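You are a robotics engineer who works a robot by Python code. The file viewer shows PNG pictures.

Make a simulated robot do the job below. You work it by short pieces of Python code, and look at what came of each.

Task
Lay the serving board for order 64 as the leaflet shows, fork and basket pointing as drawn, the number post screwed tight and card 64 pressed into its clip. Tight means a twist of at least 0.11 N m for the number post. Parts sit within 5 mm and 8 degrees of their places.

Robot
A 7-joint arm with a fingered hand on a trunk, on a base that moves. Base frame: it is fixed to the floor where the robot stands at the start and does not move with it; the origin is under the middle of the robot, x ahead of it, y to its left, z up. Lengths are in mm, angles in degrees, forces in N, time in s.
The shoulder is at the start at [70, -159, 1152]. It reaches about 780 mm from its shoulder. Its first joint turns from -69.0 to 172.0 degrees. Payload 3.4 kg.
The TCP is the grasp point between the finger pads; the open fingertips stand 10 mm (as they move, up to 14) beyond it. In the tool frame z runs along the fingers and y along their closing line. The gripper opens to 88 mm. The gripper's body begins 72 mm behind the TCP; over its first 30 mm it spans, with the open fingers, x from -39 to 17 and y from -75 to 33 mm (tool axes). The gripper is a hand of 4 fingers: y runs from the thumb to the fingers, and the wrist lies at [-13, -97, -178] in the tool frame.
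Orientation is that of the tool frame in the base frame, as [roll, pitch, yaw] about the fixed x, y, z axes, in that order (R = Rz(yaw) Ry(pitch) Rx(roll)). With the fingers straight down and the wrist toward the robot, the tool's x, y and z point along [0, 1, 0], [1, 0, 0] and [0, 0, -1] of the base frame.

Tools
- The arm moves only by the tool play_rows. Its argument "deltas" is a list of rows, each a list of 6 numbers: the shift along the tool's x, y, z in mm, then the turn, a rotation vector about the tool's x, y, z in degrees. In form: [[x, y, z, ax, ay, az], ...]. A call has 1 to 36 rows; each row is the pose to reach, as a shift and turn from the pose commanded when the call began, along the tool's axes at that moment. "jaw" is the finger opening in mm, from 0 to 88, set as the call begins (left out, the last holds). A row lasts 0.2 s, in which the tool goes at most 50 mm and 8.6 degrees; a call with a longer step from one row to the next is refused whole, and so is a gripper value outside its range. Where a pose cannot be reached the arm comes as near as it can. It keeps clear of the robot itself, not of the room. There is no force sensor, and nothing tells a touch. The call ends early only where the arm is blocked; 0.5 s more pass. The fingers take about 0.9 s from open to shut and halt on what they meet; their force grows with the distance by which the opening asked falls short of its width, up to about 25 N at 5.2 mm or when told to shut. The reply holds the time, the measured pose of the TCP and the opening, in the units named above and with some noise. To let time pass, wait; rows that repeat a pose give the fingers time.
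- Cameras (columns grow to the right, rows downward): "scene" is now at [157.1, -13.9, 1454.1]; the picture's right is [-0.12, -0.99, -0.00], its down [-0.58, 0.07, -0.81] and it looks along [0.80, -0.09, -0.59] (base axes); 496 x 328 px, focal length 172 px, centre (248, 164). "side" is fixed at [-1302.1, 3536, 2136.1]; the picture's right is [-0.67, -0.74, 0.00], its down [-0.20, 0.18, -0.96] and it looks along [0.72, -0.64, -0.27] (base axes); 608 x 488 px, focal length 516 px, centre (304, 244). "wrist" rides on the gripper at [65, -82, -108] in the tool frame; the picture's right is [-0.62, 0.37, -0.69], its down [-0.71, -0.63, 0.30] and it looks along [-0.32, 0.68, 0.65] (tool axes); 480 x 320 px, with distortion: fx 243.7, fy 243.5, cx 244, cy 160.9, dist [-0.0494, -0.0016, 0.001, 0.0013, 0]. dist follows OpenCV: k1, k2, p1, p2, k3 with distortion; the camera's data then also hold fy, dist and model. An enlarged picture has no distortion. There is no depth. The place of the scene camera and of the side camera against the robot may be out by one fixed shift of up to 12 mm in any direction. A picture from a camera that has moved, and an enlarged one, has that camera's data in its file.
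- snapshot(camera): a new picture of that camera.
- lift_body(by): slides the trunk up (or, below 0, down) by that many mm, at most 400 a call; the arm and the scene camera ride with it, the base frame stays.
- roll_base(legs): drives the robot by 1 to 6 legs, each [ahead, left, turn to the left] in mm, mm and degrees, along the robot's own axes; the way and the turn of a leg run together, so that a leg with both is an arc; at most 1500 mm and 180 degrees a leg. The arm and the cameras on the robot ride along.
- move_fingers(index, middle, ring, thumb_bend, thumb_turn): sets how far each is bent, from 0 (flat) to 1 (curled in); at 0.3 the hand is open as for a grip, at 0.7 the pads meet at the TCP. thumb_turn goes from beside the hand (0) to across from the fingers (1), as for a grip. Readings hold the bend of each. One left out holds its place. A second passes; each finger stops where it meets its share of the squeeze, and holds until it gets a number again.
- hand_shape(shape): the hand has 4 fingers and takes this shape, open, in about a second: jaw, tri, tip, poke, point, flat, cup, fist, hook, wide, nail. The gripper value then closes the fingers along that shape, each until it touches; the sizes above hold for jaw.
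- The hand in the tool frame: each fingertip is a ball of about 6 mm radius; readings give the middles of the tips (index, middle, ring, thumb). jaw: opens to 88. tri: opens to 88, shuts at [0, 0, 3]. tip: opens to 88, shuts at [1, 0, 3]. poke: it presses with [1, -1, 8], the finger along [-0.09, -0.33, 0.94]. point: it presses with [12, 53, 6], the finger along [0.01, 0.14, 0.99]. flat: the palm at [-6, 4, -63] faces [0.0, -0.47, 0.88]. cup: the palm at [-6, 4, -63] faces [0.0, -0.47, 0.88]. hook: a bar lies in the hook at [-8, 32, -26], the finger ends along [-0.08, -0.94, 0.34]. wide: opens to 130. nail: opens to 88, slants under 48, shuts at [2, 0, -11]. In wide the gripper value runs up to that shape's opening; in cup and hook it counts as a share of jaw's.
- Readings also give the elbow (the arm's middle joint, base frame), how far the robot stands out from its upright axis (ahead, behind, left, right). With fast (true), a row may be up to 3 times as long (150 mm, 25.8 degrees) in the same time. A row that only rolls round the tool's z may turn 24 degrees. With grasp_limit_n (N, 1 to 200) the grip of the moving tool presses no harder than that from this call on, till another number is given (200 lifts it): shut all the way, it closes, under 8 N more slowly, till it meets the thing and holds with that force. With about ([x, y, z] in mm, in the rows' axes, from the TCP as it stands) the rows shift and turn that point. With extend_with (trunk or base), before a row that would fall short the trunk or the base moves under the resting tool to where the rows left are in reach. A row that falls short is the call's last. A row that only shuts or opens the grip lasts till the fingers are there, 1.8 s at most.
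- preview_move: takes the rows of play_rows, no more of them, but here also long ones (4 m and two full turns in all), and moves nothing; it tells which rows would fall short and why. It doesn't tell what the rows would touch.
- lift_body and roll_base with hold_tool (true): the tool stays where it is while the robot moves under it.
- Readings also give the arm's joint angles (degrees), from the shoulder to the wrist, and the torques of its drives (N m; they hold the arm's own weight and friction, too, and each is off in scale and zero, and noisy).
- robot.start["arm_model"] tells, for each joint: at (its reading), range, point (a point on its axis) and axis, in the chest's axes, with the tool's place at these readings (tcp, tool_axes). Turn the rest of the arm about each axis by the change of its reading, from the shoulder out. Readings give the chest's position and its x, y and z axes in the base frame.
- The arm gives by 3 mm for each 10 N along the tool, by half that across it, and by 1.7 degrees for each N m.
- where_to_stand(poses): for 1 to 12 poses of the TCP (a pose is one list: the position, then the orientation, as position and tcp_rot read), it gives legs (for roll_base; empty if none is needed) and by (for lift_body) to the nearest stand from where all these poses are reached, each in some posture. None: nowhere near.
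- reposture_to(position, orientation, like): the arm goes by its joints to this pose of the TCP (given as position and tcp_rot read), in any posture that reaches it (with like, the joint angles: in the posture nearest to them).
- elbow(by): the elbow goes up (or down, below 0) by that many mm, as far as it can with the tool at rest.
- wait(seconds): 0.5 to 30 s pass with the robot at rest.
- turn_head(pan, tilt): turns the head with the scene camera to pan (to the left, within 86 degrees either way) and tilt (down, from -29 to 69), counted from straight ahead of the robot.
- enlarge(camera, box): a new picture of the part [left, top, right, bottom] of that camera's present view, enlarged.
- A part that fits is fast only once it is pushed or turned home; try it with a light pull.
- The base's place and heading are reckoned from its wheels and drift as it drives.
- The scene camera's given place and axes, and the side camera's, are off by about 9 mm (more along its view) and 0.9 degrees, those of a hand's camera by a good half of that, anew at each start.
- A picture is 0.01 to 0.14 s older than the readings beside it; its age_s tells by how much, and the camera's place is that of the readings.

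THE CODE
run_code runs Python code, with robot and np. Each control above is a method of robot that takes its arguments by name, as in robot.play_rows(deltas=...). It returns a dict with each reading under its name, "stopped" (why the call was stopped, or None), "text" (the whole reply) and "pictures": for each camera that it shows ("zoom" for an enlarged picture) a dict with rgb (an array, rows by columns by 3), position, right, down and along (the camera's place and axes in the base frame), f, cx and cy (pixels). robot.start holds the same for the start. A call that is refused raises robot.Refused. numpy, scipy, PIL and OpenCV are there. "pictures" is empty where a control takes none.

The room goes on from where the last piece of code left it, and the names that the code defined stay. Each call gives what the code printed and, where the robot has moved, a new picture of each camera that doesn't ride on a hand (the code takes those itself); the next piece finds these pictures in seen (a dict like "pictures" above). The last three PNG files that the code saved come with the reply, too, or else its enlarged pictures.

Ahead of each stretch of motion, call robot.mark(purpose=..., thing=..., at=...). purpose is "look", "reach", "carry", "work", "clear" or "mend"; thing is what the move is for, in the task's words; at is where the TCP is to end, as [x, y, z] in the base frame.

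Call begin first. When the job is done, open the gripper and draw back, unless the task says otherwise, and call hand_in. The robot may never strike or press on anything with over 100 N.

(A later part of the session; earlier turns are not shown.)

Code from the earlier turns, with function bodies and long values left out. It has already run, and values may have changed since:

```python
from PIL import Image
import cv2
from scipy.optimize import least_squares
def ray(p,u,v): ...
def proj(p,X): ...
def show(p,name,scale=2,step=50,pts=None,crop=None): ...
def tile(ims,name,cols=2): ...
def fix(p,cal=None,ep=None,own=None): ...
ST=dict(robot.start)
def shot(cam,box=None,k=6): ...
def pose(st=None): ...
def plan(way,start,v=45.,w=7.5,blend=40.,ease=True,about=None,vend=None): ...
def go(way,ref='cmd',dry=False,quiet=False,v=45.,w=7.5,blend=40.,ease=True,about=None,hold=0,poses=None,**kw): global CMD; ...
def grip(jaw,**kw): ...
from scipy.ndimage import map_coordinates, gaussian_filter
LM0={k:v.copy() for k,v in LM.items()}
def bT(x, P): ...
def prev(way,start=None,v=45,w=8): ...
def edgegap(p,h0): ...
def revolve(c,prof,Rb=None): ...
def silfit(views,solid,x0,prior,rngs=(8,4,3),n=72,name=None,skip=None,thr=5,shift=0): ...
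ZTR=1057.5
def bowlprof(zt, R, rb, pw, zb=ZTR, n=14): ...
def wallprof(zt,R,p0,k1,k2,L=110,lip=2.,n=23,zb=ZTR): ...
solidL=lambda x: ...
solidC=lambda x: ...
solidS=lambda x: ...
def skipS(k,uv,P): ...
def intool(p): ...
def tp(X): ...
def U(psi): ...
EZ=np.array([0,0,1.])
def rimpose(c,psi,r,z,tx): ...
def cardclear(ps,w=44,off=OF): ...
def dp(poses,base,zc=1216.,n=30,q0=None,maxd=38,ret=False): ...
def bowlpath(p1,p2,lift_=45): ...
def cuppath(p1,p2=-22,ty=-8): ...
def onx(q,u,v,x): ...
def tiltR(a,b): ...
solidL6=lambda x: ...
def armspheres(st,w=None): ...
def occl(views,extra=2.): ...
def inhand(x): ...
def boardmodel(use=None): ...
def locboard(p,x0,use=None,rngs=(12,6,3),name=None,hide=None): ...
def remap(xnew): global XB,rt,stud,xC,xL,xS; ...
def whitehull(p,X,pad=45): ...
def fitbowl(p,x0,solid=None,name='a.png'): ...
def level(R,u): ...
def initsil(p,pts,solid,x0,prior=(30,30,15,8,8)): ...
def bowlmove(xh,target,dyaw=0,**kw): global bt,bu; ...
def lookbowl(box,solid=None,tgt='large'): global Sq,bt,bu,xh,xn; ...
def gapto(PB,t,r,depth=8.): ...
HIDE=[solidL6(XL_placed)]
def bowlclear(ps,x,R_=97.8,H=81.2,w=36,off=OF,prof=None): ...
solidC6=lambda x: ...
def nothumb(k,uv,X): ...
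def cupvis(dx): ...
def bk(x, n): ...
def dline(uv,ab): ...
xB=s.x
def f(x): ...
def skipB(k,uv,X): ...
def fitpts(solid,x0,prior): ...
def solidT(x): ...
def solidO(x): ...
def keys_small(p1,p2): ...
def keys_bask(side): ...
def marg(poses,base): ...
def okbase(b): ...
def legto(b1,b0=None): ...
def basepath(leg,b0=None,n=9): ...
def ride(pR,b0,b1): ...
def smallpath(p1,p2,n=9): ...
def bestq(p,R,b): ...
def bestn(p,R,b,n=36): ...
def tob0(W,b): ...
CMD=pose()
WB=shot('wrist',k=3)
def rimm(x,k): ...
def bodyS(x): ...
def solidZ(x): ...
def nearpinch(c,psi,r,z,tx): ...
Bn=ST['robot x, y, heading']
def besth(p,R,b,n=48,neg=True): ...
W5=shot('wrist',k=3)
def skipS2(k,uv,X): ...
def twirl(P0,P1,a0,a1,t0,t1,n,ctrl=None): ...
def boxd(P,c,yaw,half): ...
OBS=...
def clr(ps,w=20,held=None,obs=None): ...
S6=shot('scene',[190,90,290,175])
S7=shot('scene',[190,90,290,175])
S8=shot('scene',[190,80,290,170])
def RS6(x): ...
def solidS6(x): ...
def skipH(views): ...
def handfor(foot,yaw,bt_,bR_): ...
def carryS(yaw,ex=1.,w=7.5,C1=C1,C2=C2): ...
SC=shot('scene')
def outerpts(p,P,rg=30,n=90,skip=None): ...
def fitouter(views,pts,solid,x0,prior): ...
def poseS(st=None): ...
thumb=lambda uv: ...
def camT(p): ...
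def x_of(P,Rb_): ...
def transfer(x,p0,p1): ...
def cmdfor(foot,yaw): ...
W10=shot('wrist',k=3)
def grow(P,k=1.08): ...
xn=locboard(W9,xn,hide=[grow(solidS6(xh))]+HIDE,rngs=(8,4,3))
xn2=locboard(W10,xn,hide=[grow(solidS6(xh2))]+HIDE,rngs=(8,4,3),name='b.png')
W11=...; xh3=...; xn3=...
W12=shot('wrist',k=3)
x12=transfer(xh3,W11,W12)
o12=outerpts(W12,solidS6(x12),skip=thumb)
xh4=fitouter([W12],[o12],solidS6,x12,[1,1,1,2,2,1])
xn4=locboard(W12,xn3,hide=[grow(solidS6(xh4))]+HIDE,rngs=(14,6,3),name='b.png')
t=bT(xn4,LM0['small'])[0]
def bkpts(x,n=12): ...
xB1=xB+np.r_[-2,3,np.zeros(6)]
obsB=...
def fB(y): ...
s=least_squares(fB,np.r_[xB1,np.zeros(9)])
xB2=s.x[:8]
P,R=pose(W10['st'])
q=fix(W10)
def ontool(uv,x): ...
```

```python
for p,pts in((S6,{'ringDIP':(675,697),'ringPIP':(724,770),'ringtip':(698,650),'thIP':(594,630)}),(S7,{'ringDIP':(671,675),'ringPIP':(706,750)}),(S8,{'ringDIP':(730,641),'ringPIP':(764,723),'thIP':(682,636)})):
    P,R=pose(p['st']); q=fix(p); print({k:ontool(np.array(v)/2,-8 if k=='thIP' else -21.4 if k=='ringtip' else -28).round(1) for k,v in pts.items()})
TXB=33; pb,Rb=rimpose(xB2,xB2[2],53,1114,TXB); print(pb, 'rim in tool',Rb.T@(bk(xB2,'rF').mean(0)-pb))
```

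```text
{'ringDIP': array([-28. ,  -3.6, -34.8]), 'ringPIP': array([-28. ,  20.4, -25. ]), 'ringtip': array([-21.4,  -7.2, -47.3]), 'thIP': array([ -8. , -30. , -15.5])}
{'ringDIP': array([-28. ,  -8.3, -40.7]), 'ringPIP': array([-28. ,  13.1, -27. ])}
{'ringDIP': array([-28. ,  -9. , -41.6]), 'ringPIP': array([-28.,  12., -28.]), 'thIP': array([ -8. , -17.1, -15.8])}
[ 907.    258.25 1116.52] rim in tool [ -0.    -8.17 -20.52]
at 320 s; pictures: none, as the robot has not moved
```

```python
XBn=np.mean([xn,xn2,xn3,xn4],0); print(XBn); YB=np.degrees(np.arctan2(*(bT(XBn,LM0['rBL'])[0]-bT(XBn,LM0['rFL'])[0])[1::-1])); rBc=np.mean([bT(XBn,LM0[k])[0] for k in('rBL','rBR','rFR','rFL')],0); print(rBc,YB)
OBS['bask']=([853.3,268.4,1098],-10.7,[62,72,43]); OBS['c64']=([718,-432,1317.5],-84.2,[.6,52.5,56.7]); OBS['post']=([716.5,-433,1180],0,[5,5,110]); OBS['cup']=([642,-486,1090],0,[24,24,25]); OBS['small']=([540.5,-454.5,1092],YB,[50,50,30]); OBS['large']=([583.5,-623,1105],16,[90,90,40])
wd1=np.cos(np.radians(17))*EZ+np.sin(np.radians(17))*U(71); wd2=np.cos(np.radians(13))*EZ+np.sin(np.radians(13))*U(xB2[2])
W1_=[CMD]*2+plan([(CMD[0]+wd1*42,CMD[1])],CMD,16,8,10,ease=False)
up=W1_[-1]; top=pb+wd2*66
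W2_=twirl(up[0],top,70.4,xB2[2],37,TXB,8,ctrl=[800,-130,1215])
psb=W1_+plan(W2_,up,45,8,20,ease=False); psb+=plan([(pb,Rb)],psb[-1],18,8,10)
print(len(psb),clr(psb,32,obs=['c64','post','c46'])); go(None,poses=psb,dry=True)
print([(p.round()) for p,R in psb[-11:]])
pbp=rimpose(rBc,YB,53,1119.2,TXB)
Wk=[(pb+[0,0,45],Rb),(np.array([830,0,1170.]),Rb),(pbp[0]+[0,25,45],pbp[1]),pbp]
prev([up]+W2_+[(pb,Rb)]+Wk); psk=plan(Wk,(pb,Rb),45,8,20); print(clr(psk,8,obs=['c64','post','c46']))
d=dp(psb+psk,Bn,n=48,q0=ST['joint angles'],ret=True); print(dp(psb+psk,Bn,n=48,q0=ST['joint angles']))
for (q,e),(p,R) in list(zip(d,psb+psk))[::4]: print(p.round(),q.round(),e.round())
```

```text
[-9.55 -8.79  0.17]
[ 625.59 -326.48 1070.75] -8.37423794239272
27 {'c64': (61, 5), 'post': (94, 6), 'c46': (78, 17)}
27 rows; every row is in reach
fingertips at the last pose, as now bent (base frame): [[908.0, 266.0, 1113.0], [907.0, 251.0, 1112.0], [929.0, 233.0, 1165.0], [899.0, 260.0, 1119.0]]
[array([ 843.,   47., 1191.]), array([ 860.,   88., 1190.]), array([ 877.,  130., 1189.]), array([ 893.,  171., 1187.]), array([ 907.,  213., 1184.]), array([ 922.,  255., 1181.]), array([ 920.,  256., 1173.]), array([ 916.,  257., 1156.]), array([ 912.,  257., 1139.]), array([ 908.,  258., 1122.]), array([ 907.,  258., 1117.])]
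36 every row is in reach
fingertips at the last pose, as now bent (base frame): [[681.0, -327.0, 1119.0], [681.0, -342.0, 1118.0], [704.0, -359.0, 1171.0], [672.0, -334.0, 1125.0]]
{'c64': (32, 16), 'post': (35, 16), 'c46': (76, 4)}
(10, 44)
[ 553. -410. 1100.] [ 156.   39.  -87.   77.   29.  -64. -161.] [ 546. -107. 1399.]
[ 557. -399. 1141.] [ 158.   34.  -88.   78.   26.  -68. -158.] [ 540.  -89. 1418.]
[ 667. -262. 1170.] [ 156.   14.  -68.   90.   20.  -69. -116.] [ 563.   -0. 1453.]
[ 763. -112. 1187.] [158.   4. -44.  93.  16. -68. -70.] [ 557.   54. 1467.]
[ 843.   47. 1191.] [155.   3. -16.  83.   6. -68. -21.] [ 576.   75. 1457.]
[ 907.  213. 1184.] [137.  -6.  -1.  55.   4. -78.  18.] [ 635.  136. 1399.]
[ 912.  257. 1139.] [131. -10.  -1.  53.   6. -74.  26.] [ 645.  161. 1375.]
[ 901.  239. 1162.] [136.  -9.  -1.  58.   6. -74.  25.] [ 631.  152. 1397.]
[ 850.   67. 1168.] [154.   6. -11.  85.  -2. -64.   9.] [ 582.   63. 1453.]
[ 782.  -99. 1169.] [159.   9. -39.  92.   9. -62. -23.] [ 558.   32. 1464.]
[ 703. -261. 1167.] [158.  23. -61.  79.  13. -68. -49.] [ 557.  -40. 1441.]
at 320 s; pictures: scene, side
```

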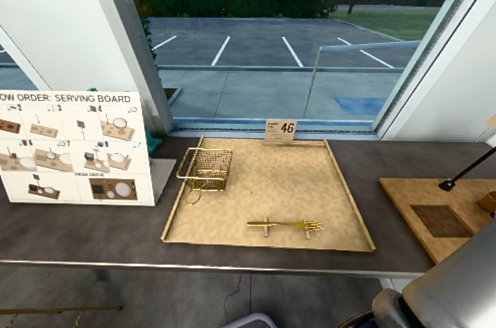

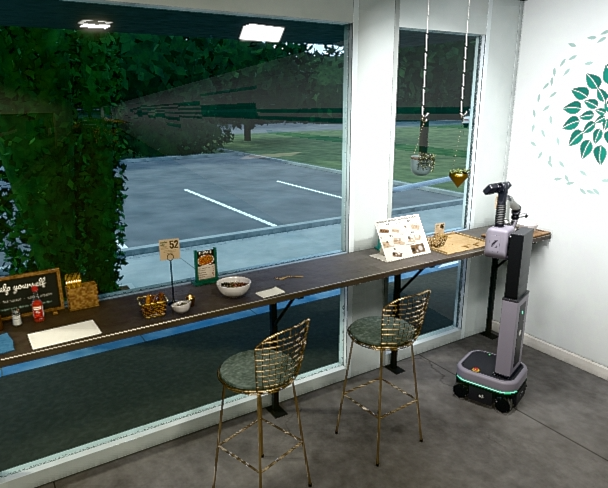

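```python
robot.mark(purpose='clear',thing='small bowl',at=[float(v) for v in up[0]])
go(None,poses=[CMD]*2+plan([up],CMD,16,8,10),jaw=32); W13=shot('wrist',k=3)
x13=xh4.copy(); x13[3:5]=0; o13=outerpts(W13,solidS6(x13),skip=lambda uv:uv[0]>660 and uv[1]<800); xh5=fitouter([W13],[o13],solidS6,x13,[2,2,1,2,2,1])
xn5=locboard(W13,xn4,hide=[grow(solidS6(xh5))]+HIDE,rngs=(14,6,3),name='b.png'); t=bT(xn5,LM0['small'])[0]; print(t,'off',xh5[:3]-t)
```

```text
{'time': 322.9, 'position': [558.6, -400.4, 1141.0], 'tcp_rot': [-143.0, 3.6, 160.5], 'width': 32.0, 'bend': [0.55, 0.55, 0.95, 0.56, 1.0], 'fingertips': [[7.0, 22.3, 3.5], [-6.6, 22.5, 3.0], [-21.3, -6.2, -47.6], [-0.6, -22.7, 2.7]], 'joint angles': [161.5, 32.8, -86.5, 78.6, 21.2, -67.0, -155.6], 'joint torques': [2.26, -14.91, -1.02, -3.85, -0.06, -0.05, -0.03], 'elbow': [530.6, -88.2, 1426.4], 'chest position': [332.3, 213.7, 1216.1], 'robot x, y, heading': [334.7, 216.6, 9.8]}
meas-cmd [ 1.78 -1.52  0.48] [-0.04  0.03  0.16]
fit [ 539.77 -456.35 1062.54    1.32    1.48  170.74] med 0.17 sd [0.24 0.43 0.27 0.41 0.33 0.99]
fit [-9.07 -9.24  0.23] sd [0.07 0.08 0.03] n [33] med 0.26
[ 540.73 -455.24 1070.75] off [-0.96 -1.12 -8.2 ]
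at 323 s; pictures: scene, side, b.png
```

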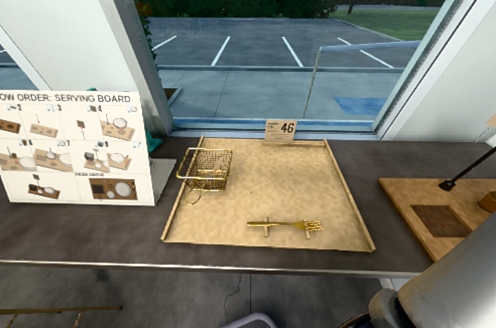

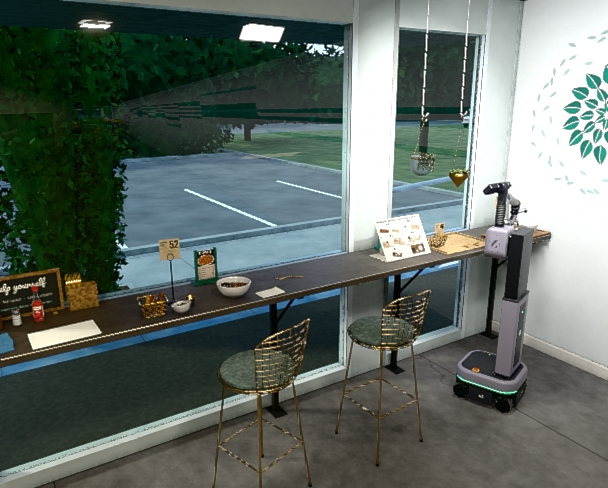

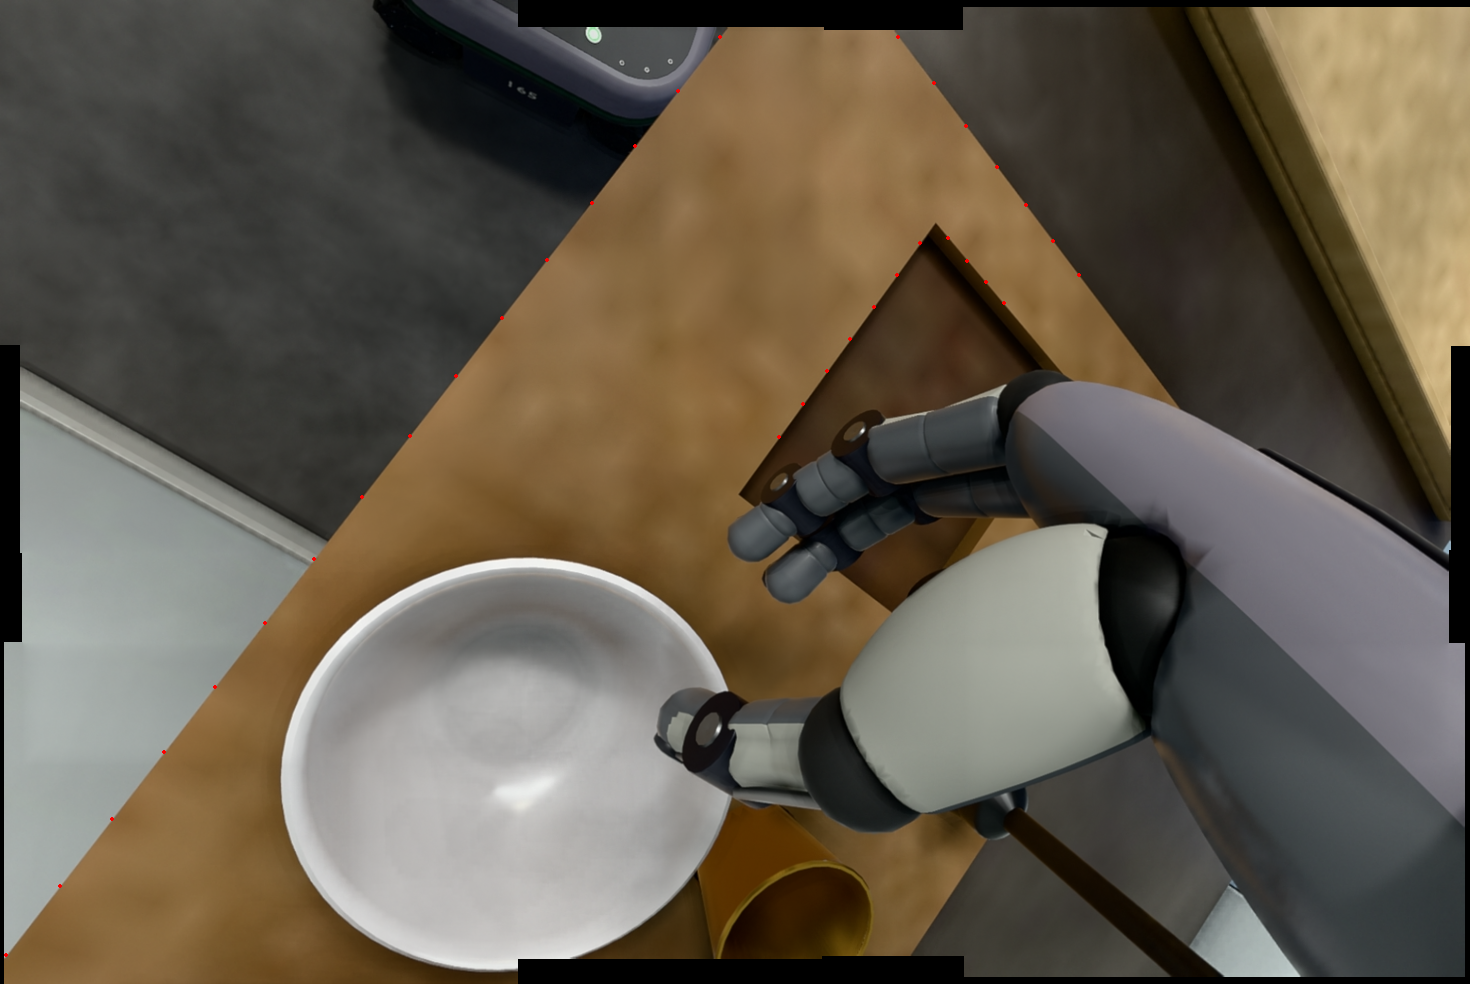

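```python
top=pb+wd2*60
W2_=twirl(CMD[0],top,70.4,xB2[2],37,TXB,8,ctrl=[745,-70,1172])
psb=plan(W2_,CMD,45,8,20); psb+=plan([(pb,Rb)],psb[-1],17,8,10)
print(len(psb),clr(psb,32,obs=['c64','post','c46']),clr(psb[:-5],32,obs=['bask']), min(np.linalg.norm(p+R@[-13,-97,-178]-[855,15,1476]) for p,R in psb)); r=go(None,poses=psb,dry=True)
if 'every row' in r['text']:
    robot.mark(purpose='reach',thing='basket',at=[float(v) for v in pb]); go(None,poses=psb)
    S14=shot('scene',[150,90,270,215]); W14=shot('wrist',k=3); show(S14,'a.png',1.6,0); show(W14,'b.png',1,100,pts=proj(fix(W14),bkpts(xB2,24)))
```

```text
23 {'c64': (66, 0), 'post': (104, 1), 'c46': (96, 13)} {'bask': (12, 15)} 110.5410947967736
23 rows; every row is in reach
fingertips at the last pose, as now bent (base frame): [[924.0, 262.0, 1102.0], [921.0, 248.0, 1102.0], [923.0, 234.0, 1159.0], [886.0, 261.0, 1126.0]]
{'time': 329.1, 'position': [907.2, 260.3, 1117.9], 'tcp_rot': [-146.8, 0.2, 79.7], 'width': 32.0, 'bend': [0.55, 0.55, 0.95, 0.56, 1.0], 'fingertips': [[7.0, 22.3, 3.5], [-6.6, 22.5, 3.0], [-21.3, -6.2, -47.6], [-0.6, -22.7, 2.7]], 'joint angles': [130.9, -13.7, -4.7, 57.1, 11.1, -70.5, 24.4], 'joint torques': [10.49, 1.91, -0.15, -3.68, 0.05, 0.14, -0.07], 'elbow': [642.2, 171.7, 1373.7], 'chest position': [335.3, 215.5, 1216.7], 'robot x, y, heading': [334.7, 216.6, 9.8]}
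meas-cmd [0.2  2.05 1.38] [-0.16  0.23  0.44]
at 329 s; pictures: scene, side, a.png, b.png
```

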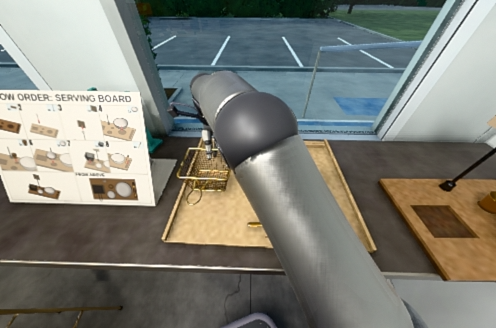

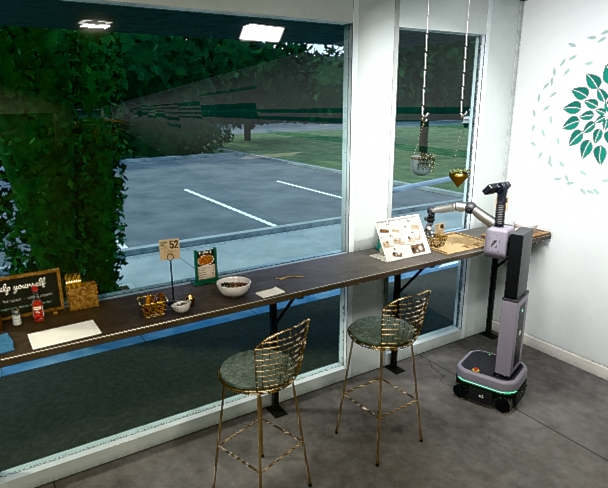

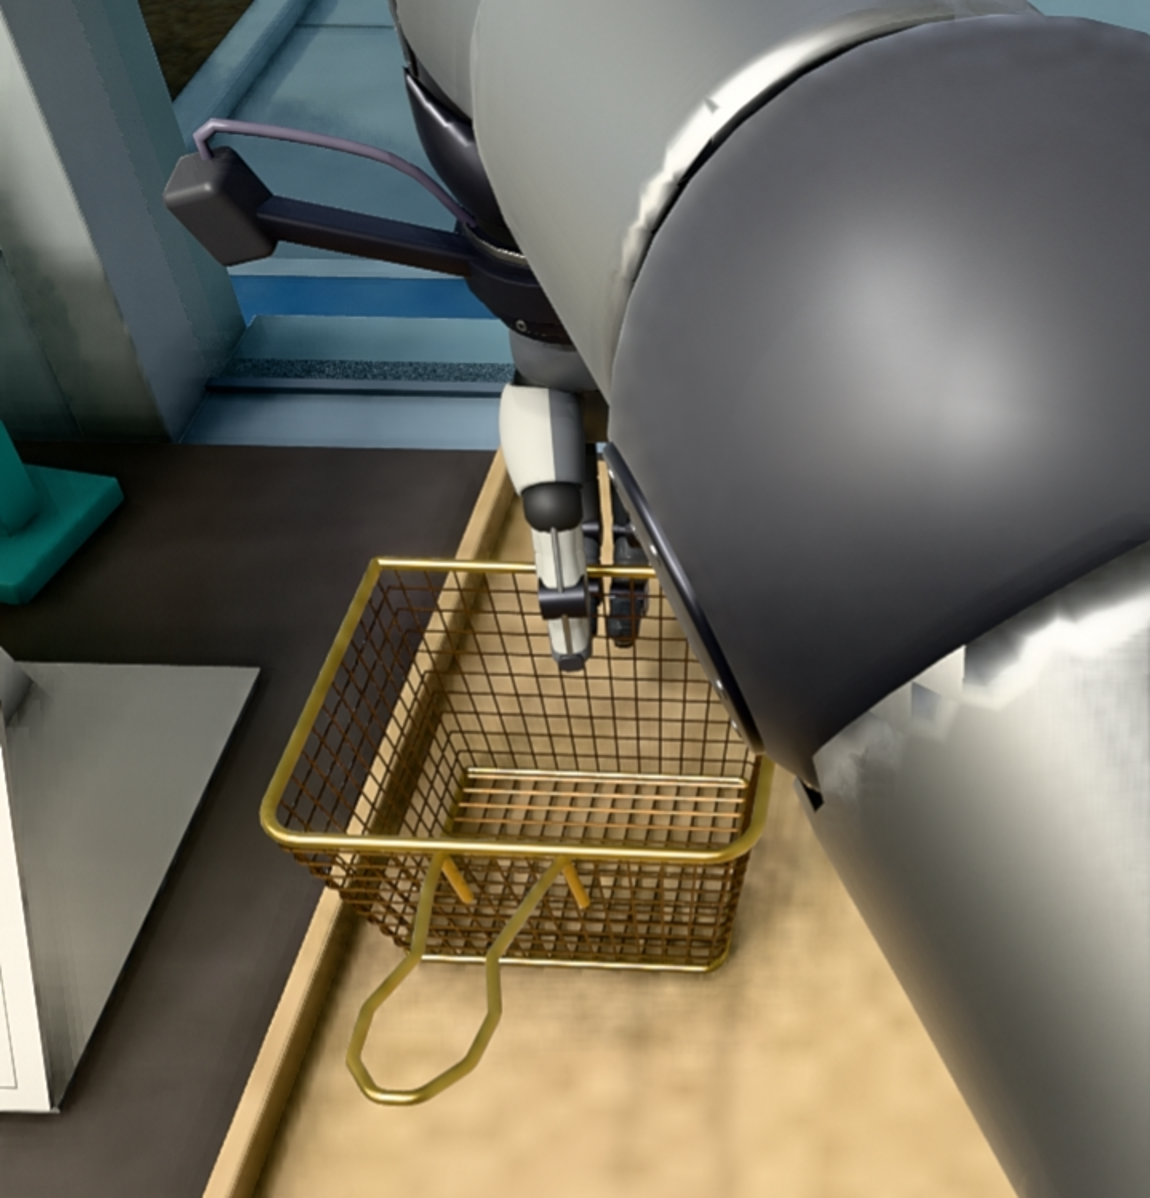

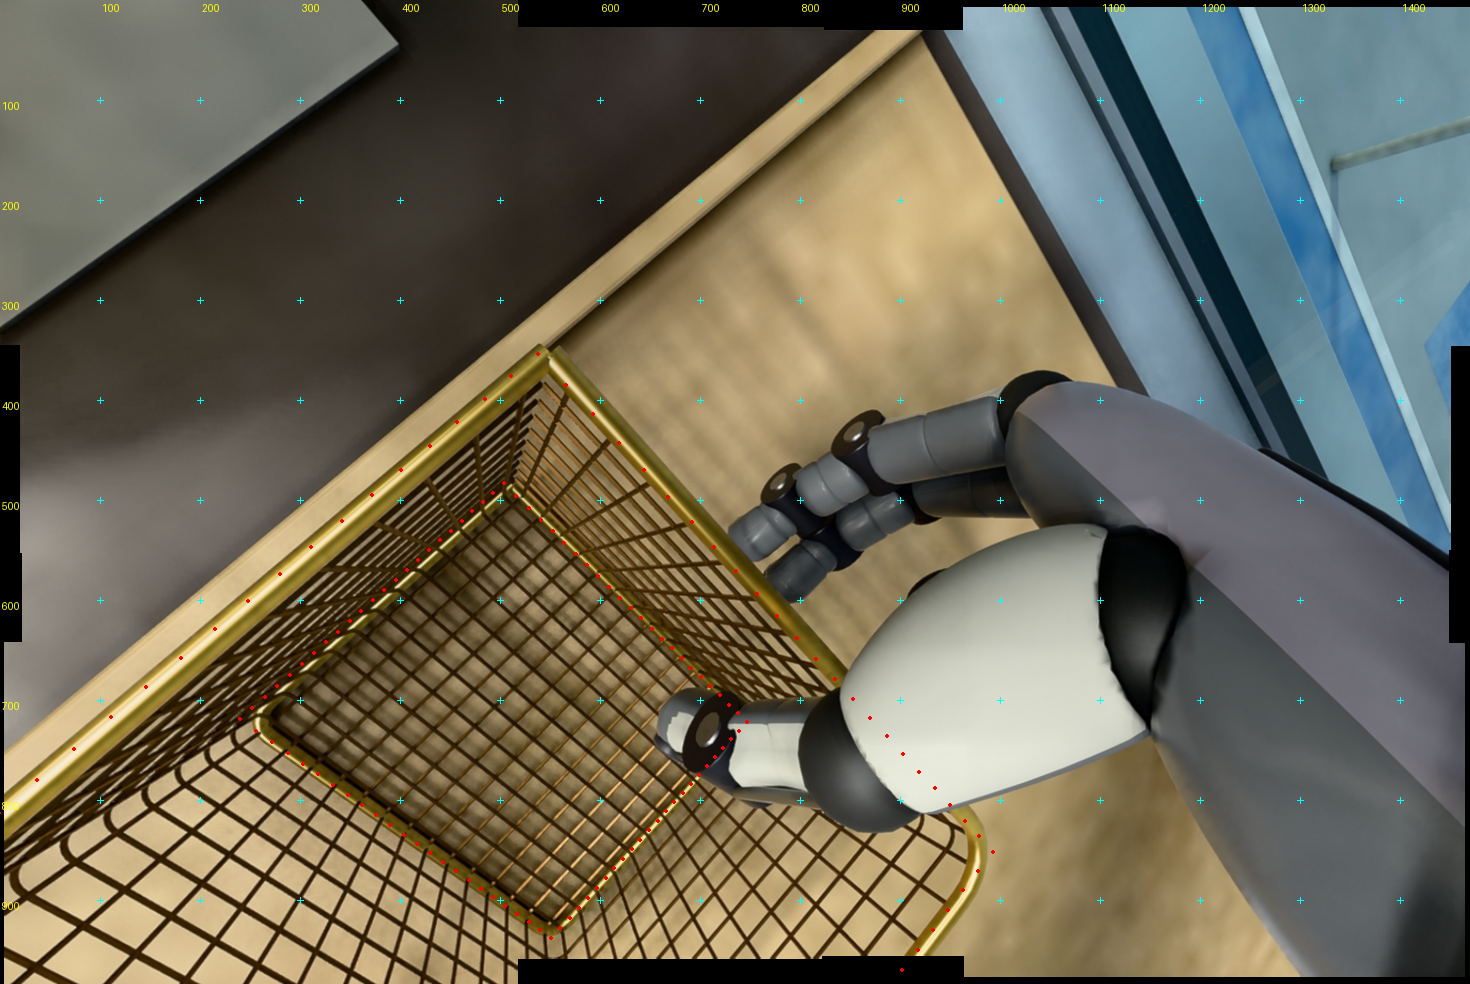

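```python
grip(0,grasp_limit_n=11)
S15=shot('scene',[150,90,270,215]); W15=shot('wrist',k=3); show(S15,'a.png',1.3,0,pts=proj(fix(S15),bkpts(xB2))); show(W15,'b.png',1,100,pts=proj(fix(W15),bkpts(xB2,24)))
```

```text
{'time': 330.9, 'position': [906.8, 259.6, 1115.2], 'tcp_rot': [-146.9, 0.2, 79.5], 'width': 0.9, 'bend': [0.7, 0.7, 0.97, 0.71, 1.0], 'fingertips': [[7.3, 6.0, 2.7], [-7.9, 5.7, 3.8], [-20.8, -6.4, -49.1], [-0.6, -5.6, 2.3]], 'joint angles': [130.9, -13.8, -4.7, 57.3, 11.1, -70.3, 24.4], 'joint torques': [10.27, 3.25, -0.28, -3.84, 0.07, 0.07, -0.06], 'elbow': [642.2, 171.7, 1373.7], 'chest position': [335.5, 215.5, 1216.7], 'robot x, y, heading': [334.7, 216.6, 9.8]}
meas-cmd [-0.2   1.35 -1.32] [-0.18  0.14  0.24]
at 331 s; pictures: scene, side, a.png, b.png
```

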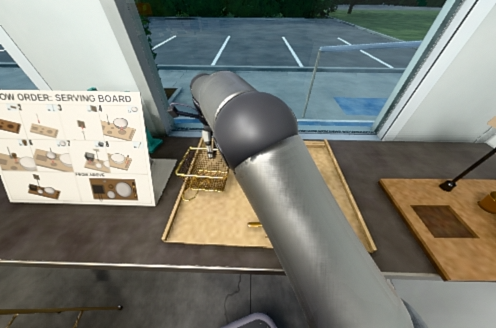

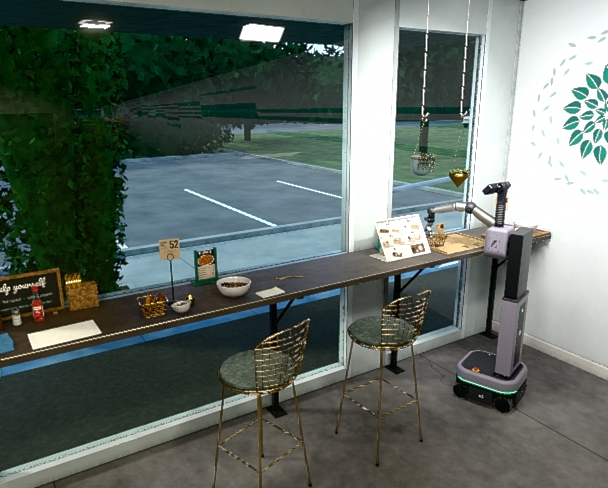

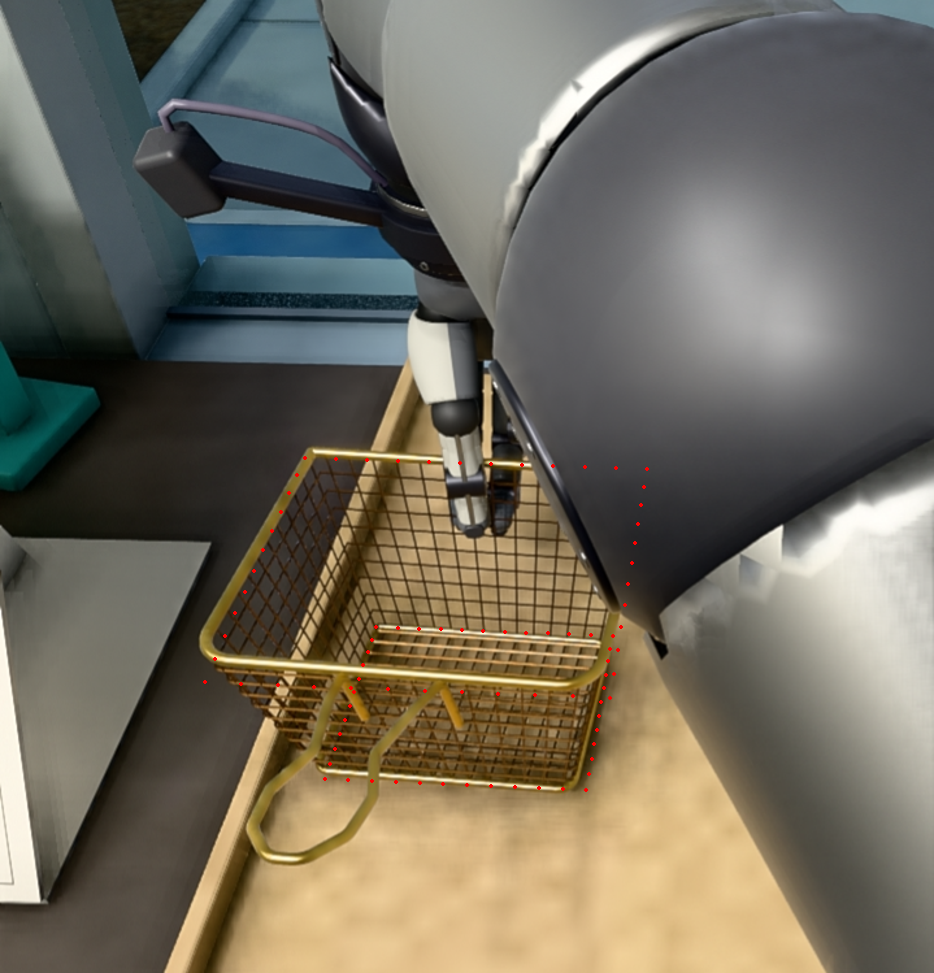

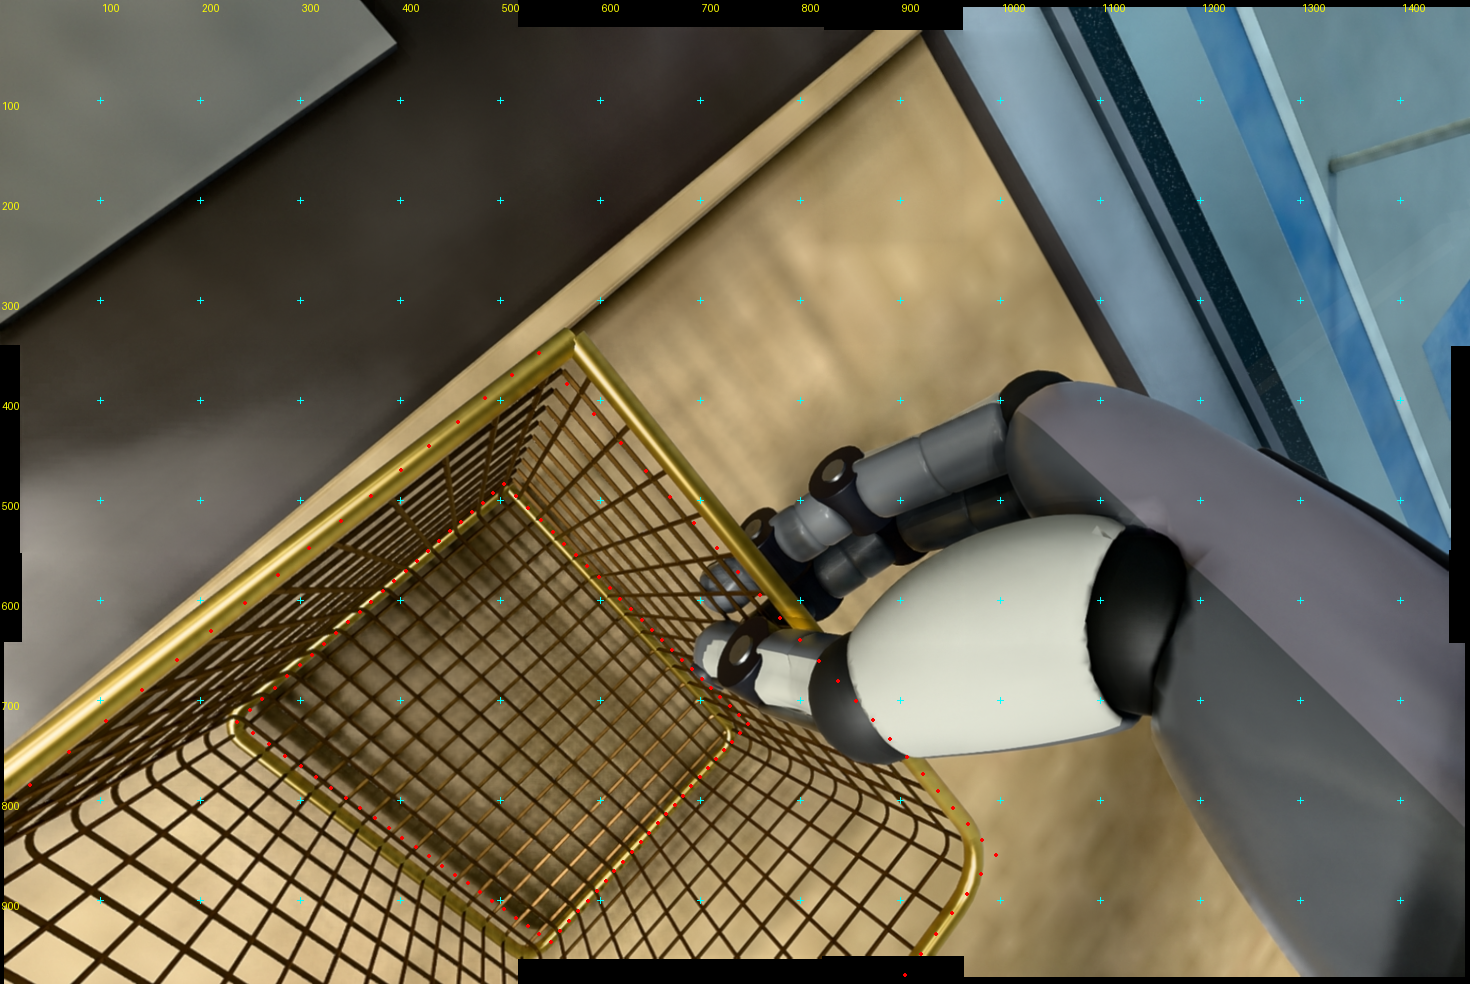

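```python
robot.mark(purpose='carry',thing='basket',at=[float(v) for v in pbp[0]])
go([(CMD[0]+[0,-2,16],CMD[1]),(CMD[0]+[-5,-22,42],CMD[1])],v=12,blend=10)
S16=shot('scene',[150,80,270,215]); W16=shot('wrist',k=3); show(S16,'a.png',1.6,50); show(W16,'b.png',1,100)
```

```text
{'time': 332.6, 'position': [903.9, 236.7, 1157.3], 'tcp_rot': [-146.9, 0.2, 79.5], 'width': 0.0, 'bend': [0.7, 0.7, 1.0, 0.7, 1.0], 'fingertips': [[7.3, 6.0, 2.7], [-7.5, 5.3, 3.9], [-20.7, -4.5, -54.8], [-0.6, -5.6, 2.3]], 'joint angles': [135.8, -11.4, -5.2, 58.1, 10.3, -74.5, 22.2], 'joint torques': [10.61, 2.91, -0.44, -4.4, 0.0, -0.05, -0.1], 'elbow': [629.7, 158.8, 1392.3], 'chest position': [335.5, 215.4, 1216.7], 'robot x, y, heading': [334.7, 216.6, 9.8]}
meas-cmd [ 1.9   0.45 -1.22] [-0.18  0.14  0.24]
at 333 s; pictures: scene, side, a.png, b.png
```

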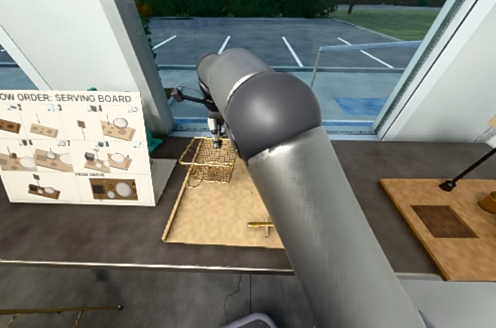

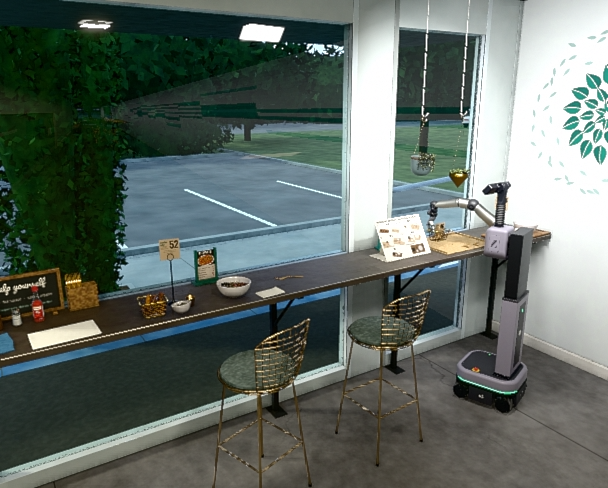

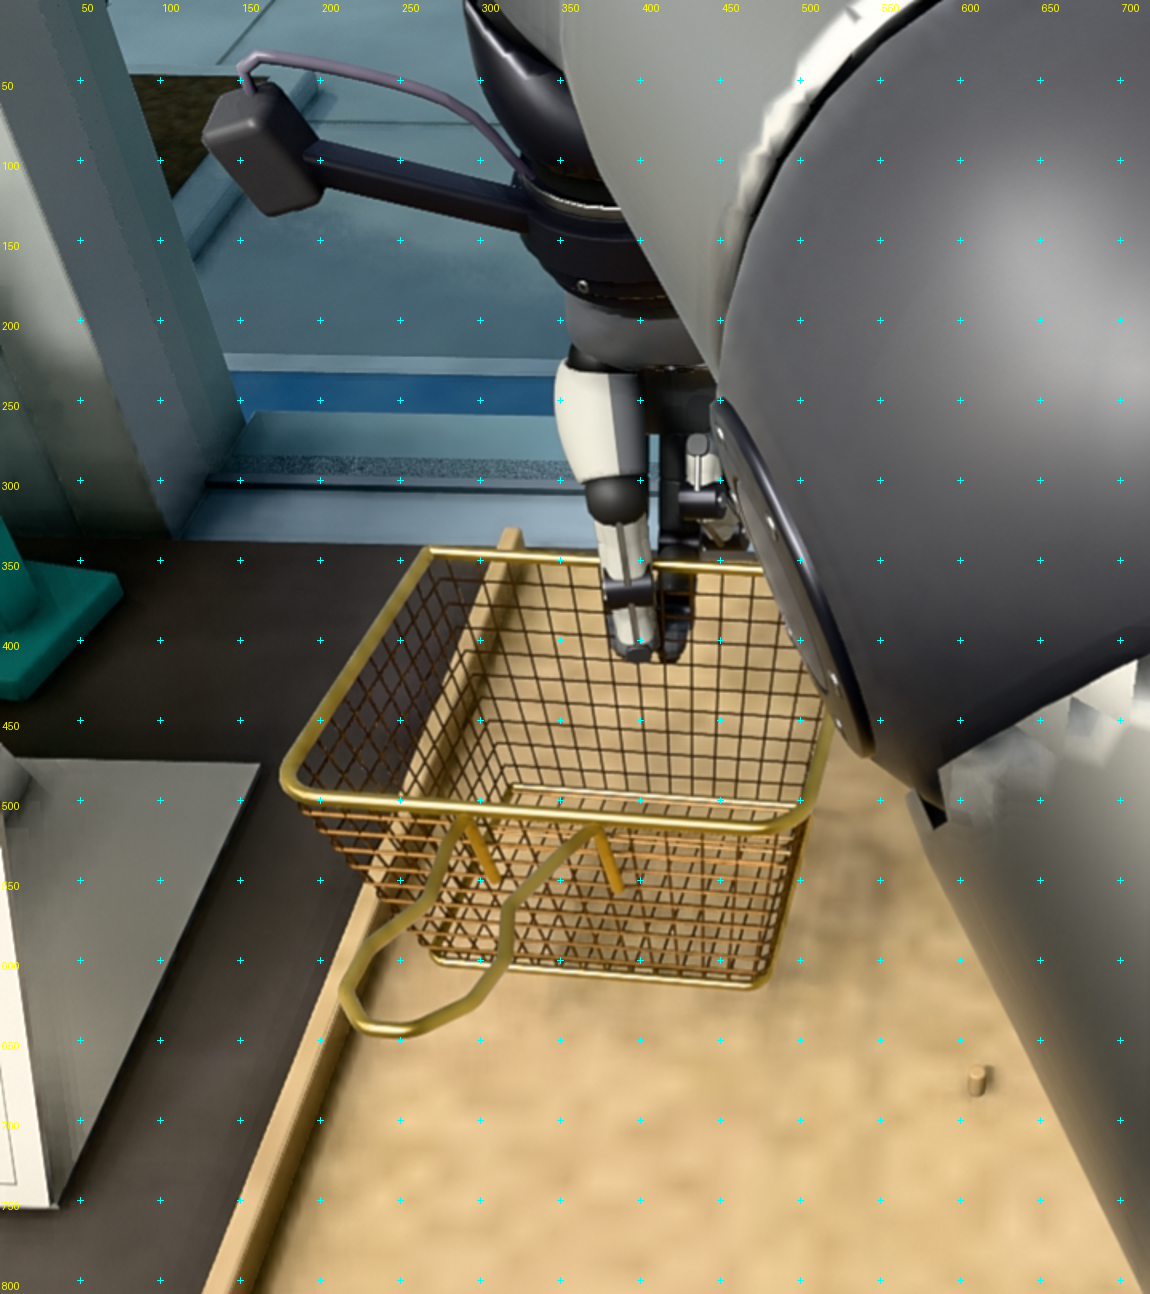

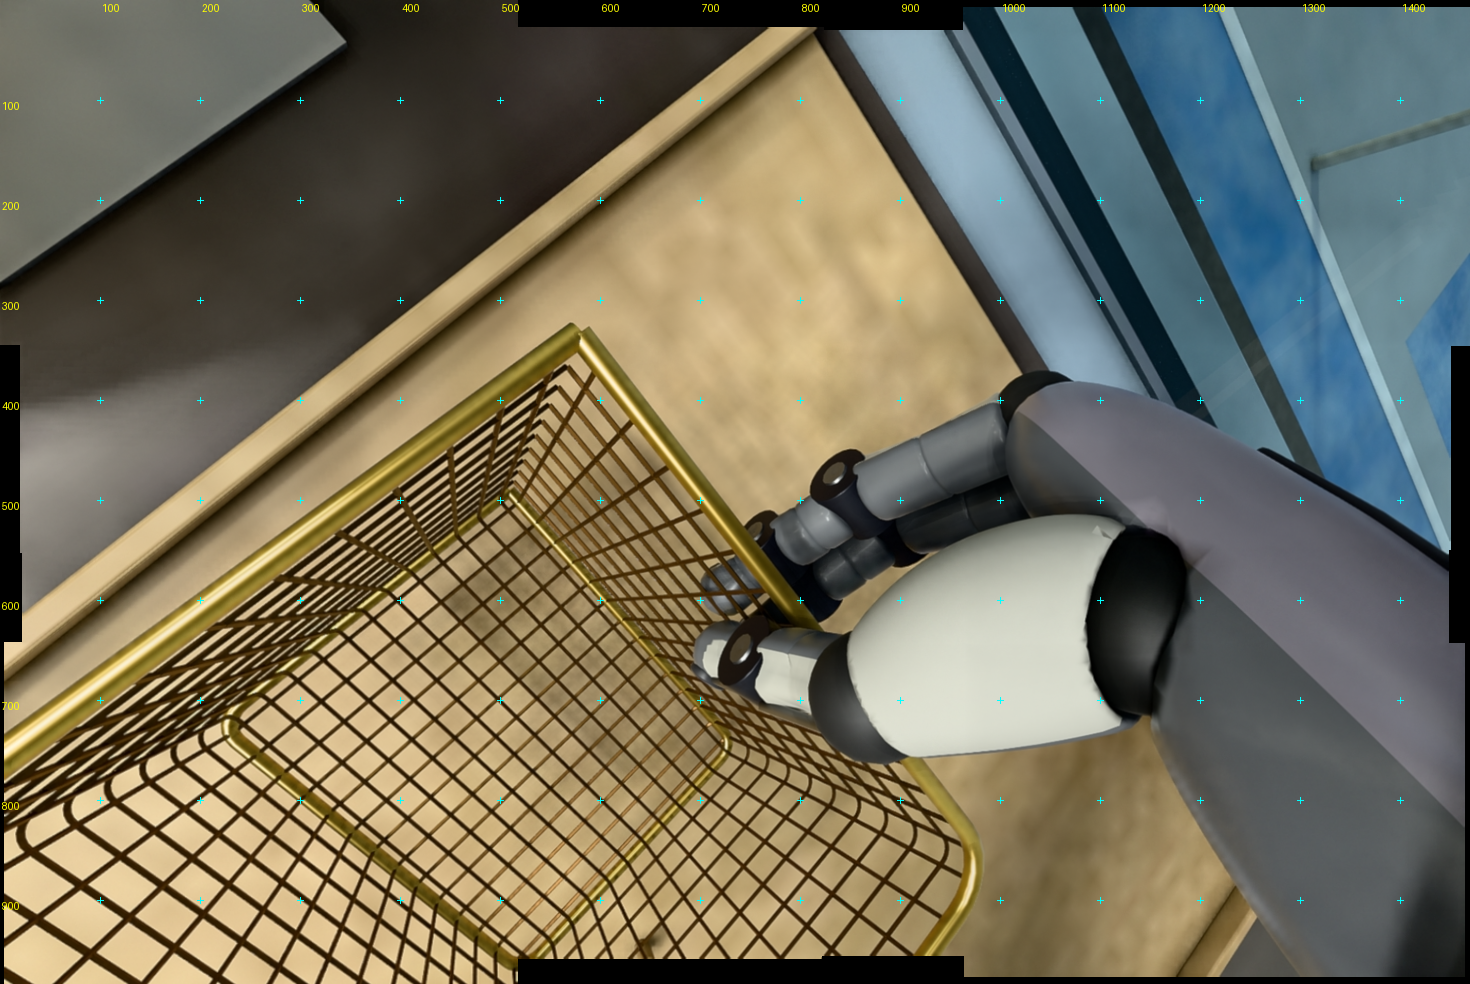

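```python
from scipy.ndimage import binary_closing,label as lab_
DB=xB2[3:].copy(); DB[0]-=ZTR
def bkl(n,D=None):
    D=DB if D is None else D; return bk(np.r_[0,0,0,D[0]+ZTR,D[1:]],n)-[0,0,ZTR]
def bkw(x,n,D=None): return bkl(n,D)@RS6(x).T+x[:3]
EN=[a+b for a in 'rb' for b in 'FNLR']
def gold(p):
    if 'gold' not in p:
        im=gaussian_filter(p['rgb'].astype(np.float32),(.8,.8,0)); h=cv2.cvtColor(im/255,cv2.COLOR_RGB2HSV); p['gold']=((h[...,0]>43)&(h[...,0]<66)&((h[...,1]>.55)|((h[...,2]>.86)&(h[...,1]>.1)))&(h[...,2]>.2)).astype(np.float32)
    return p['gold']
def wireobs(p,x,rg,D=None):
    q=fix(p); G=gold(p); H,W=G.shape; out={}; sk=occl([p],3)
    for n in EN:
        ab=bkw(x,n,D); o=[]
        for t_ in np.linspace(.13,.87,16):
            X=ab[0]+(ab[1]-ab[0])*t_; uv=proj(q,np.array([X,X+(ab[1]-ab[0])*.01])); tg=uv[1]-uv[0]; tg/=np.linalg.norm(tg); nn=np.array([tg[1],-tg[0]])
            wpx=(4.6 if n[0]=='r' else 3.0)*q['f']/((X-q['position'])@q['along']); s=np.arange(-rg-wpx,rg+wpx,.5)
            if not(30<uv[0,0]<W-30 and 30<uv[0,1]<H-45): continue
            pr=np.mean([map_coordinates(G,(uv[0]+s[:,None]*nn+j*tg)[:,::-1].T,order=1) for j in range(-4,5,2)],0)>.45; pr=binary_closing(pr,np.ones(7)); L,k=lab_(pr)
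            c=[(abs(s[L==i].mean()),s[L==i].mean()) for i in range(1,k+1) if .65*wpx<(L==i).sum()*.5<1.45*wpx]
            if c and min(c)[0]<rg: o.append(uv[0]+min(c)[1]*nn)
        if o: out[n]=np.array(o)
    return out
def bkfit(views,x0,prior,rngs=(14,6,4),name=None,freeD=False,man=None):
    x=np.array(x0,float); Q=[fix(p) for p in views]; D=DB.copy()
    for rg in rngs:
        OB=[wireobs(p,x,rg,D) if not(man and k in man) else man[k] for k,p in enumerate(views)]
        def f(y):
            D_=y[6:] if freeD else D
            return np.concatenate([dline(uv,proj(q,bkw(y[:6],n,D_))) for q,o in zip(Q,OB) for n,uv in o.items()]+[(y[:6]-x0)/np.array(prior)]+([(y[6:]-DB)/1.] if freeD else []))
        s=least_squares(f,np.r_[x,D] if freeD else x,loss='cauchy',f_scale=1.); x=s.x[:6]; D=s.x[6:] if freeD else D
    print('basket',s.x,'sd',np.sqrt(np.diag(np.linalg.pinv(s.jac.T@s.jac))),[{n:len(v) for n,v in o.items()} for o in OB],'med',np.median(np.abs(s.fun)).round(2))
    if name: tile([show(p,None,1 if p['cam']=='wrist' else 1.1,0,pts=np.vstack([proj(q,np.vstack([np.linspace(*bkw(x,n,D),20) for n in EN]))]),crop=(0,250,1050,984) if p['cam']=='wrist' else None) for p,q in zip(views,Q)],name,2)
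    return s.x
x14=bkfit([W14],np.r_[xB2[:2],ZTR,0,0,xB2[2]],[3,3,.7,.1,.1,2],freeD=True,name='a.png')
Image.fromarray((gold(W16)*255).astype(np.uint8)).save('c.png')
```

```text
basket [ 854.    267.68 1057.63    0.      0.01  -10.9    81.15  118.46  137.76   80.88  102.26] sd [0.19 0.39 0.59 0.1  0.1  0.1  0.66 0.51 0.82 0.28 0.84] [{'rF': 9, 'rL': 10, 'rR': 2, 'bF': 13, 'bN': 16, 'bR': 10}] med 0.17
at 333 s; pictures: c.png
```

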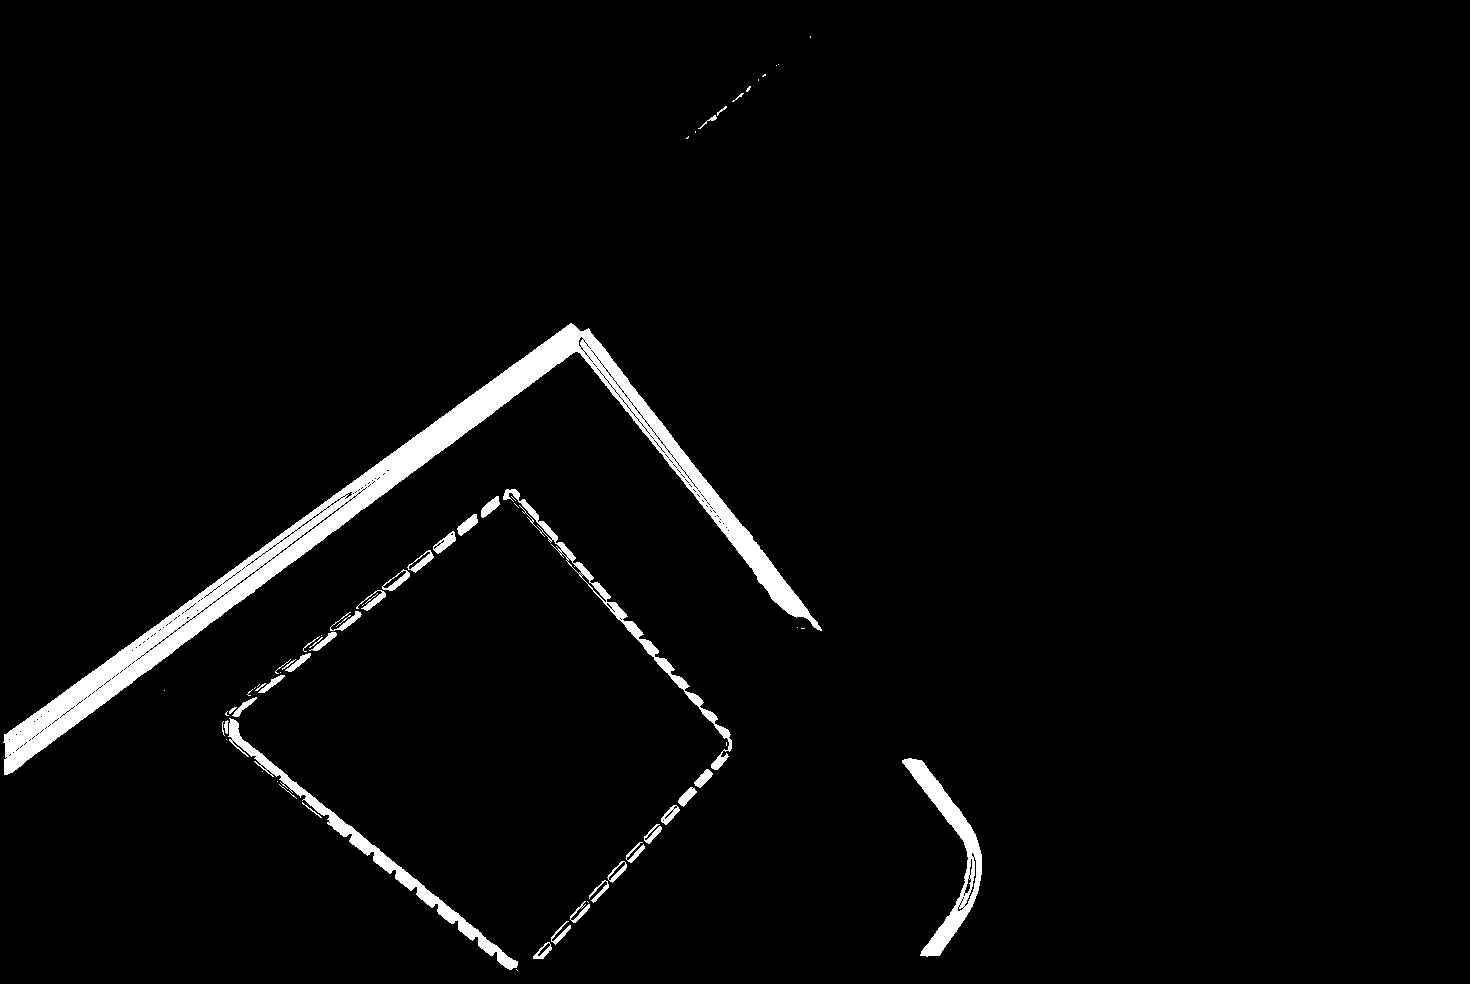

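```python
DB=x14[6:].copy()
m16={k:np.array(v,float) for k,v in dict(rL=[(570,343),(10,750)],rF=[(585,343),(790,605)],rR=[(960,905),(932,950)],bL=[(490,506),(265,688)],bF=[(525,510),(700,703)],bN=[(260,762),(500,957)],bR=[(550,943),(705,775)]).items()}
s16={k:np.array(v,float)/1.6 for k,v in dict(rF=[(440,551),(750,568)],rN=[(320,797),(750,828)],rL=[(420,562),(292,760)],bF=[(525,790),(780,806)],bN=[(450,964),(740,987)]).items()}
x0=np.r_[850,246,1100,0,0,-13]
x16=bkfit([W16,S16],x0,[20,20,20,10,10,10],rngs=(1,),man={0:m16,1:s16})
x16b=bkfit([W16],x16,[2,2,2,2,2,2],rngs=(12,6,4),name='a.png')
P,R=pose(W16['st']); sbt=R.T@(x16b[:3]-P); sbR=R.T@RS6(x16b)
```

```text
basket [ 845.03  245.79 1102.67   -0.13    4.84  -14.8 ] sd [0.15 0.26 0.28 0.18 0.19 0.16] [{'rL': 2, 'rF': 2, 'rR': 2, 'bL': 2, 'bF': 2, 'bN': 2, 'bR': 2}, {'rF': 2, 'rN': 2, 'rL': 2, 'bF': 2, 'bN': 2}] med 0.41
basket [ 845.92  246.54 1104.59    0.33    4.01  -14.55] sd [0.11 0.16 0.33 0.1  0.18 0.08] [{'rF': 10, 'rL': 12, 'rR': 1, 'bF': 13, 'bN': 15, 'bR': 12}] med 0.32
at 333 s; pictures: none, as the robot has not moved
```

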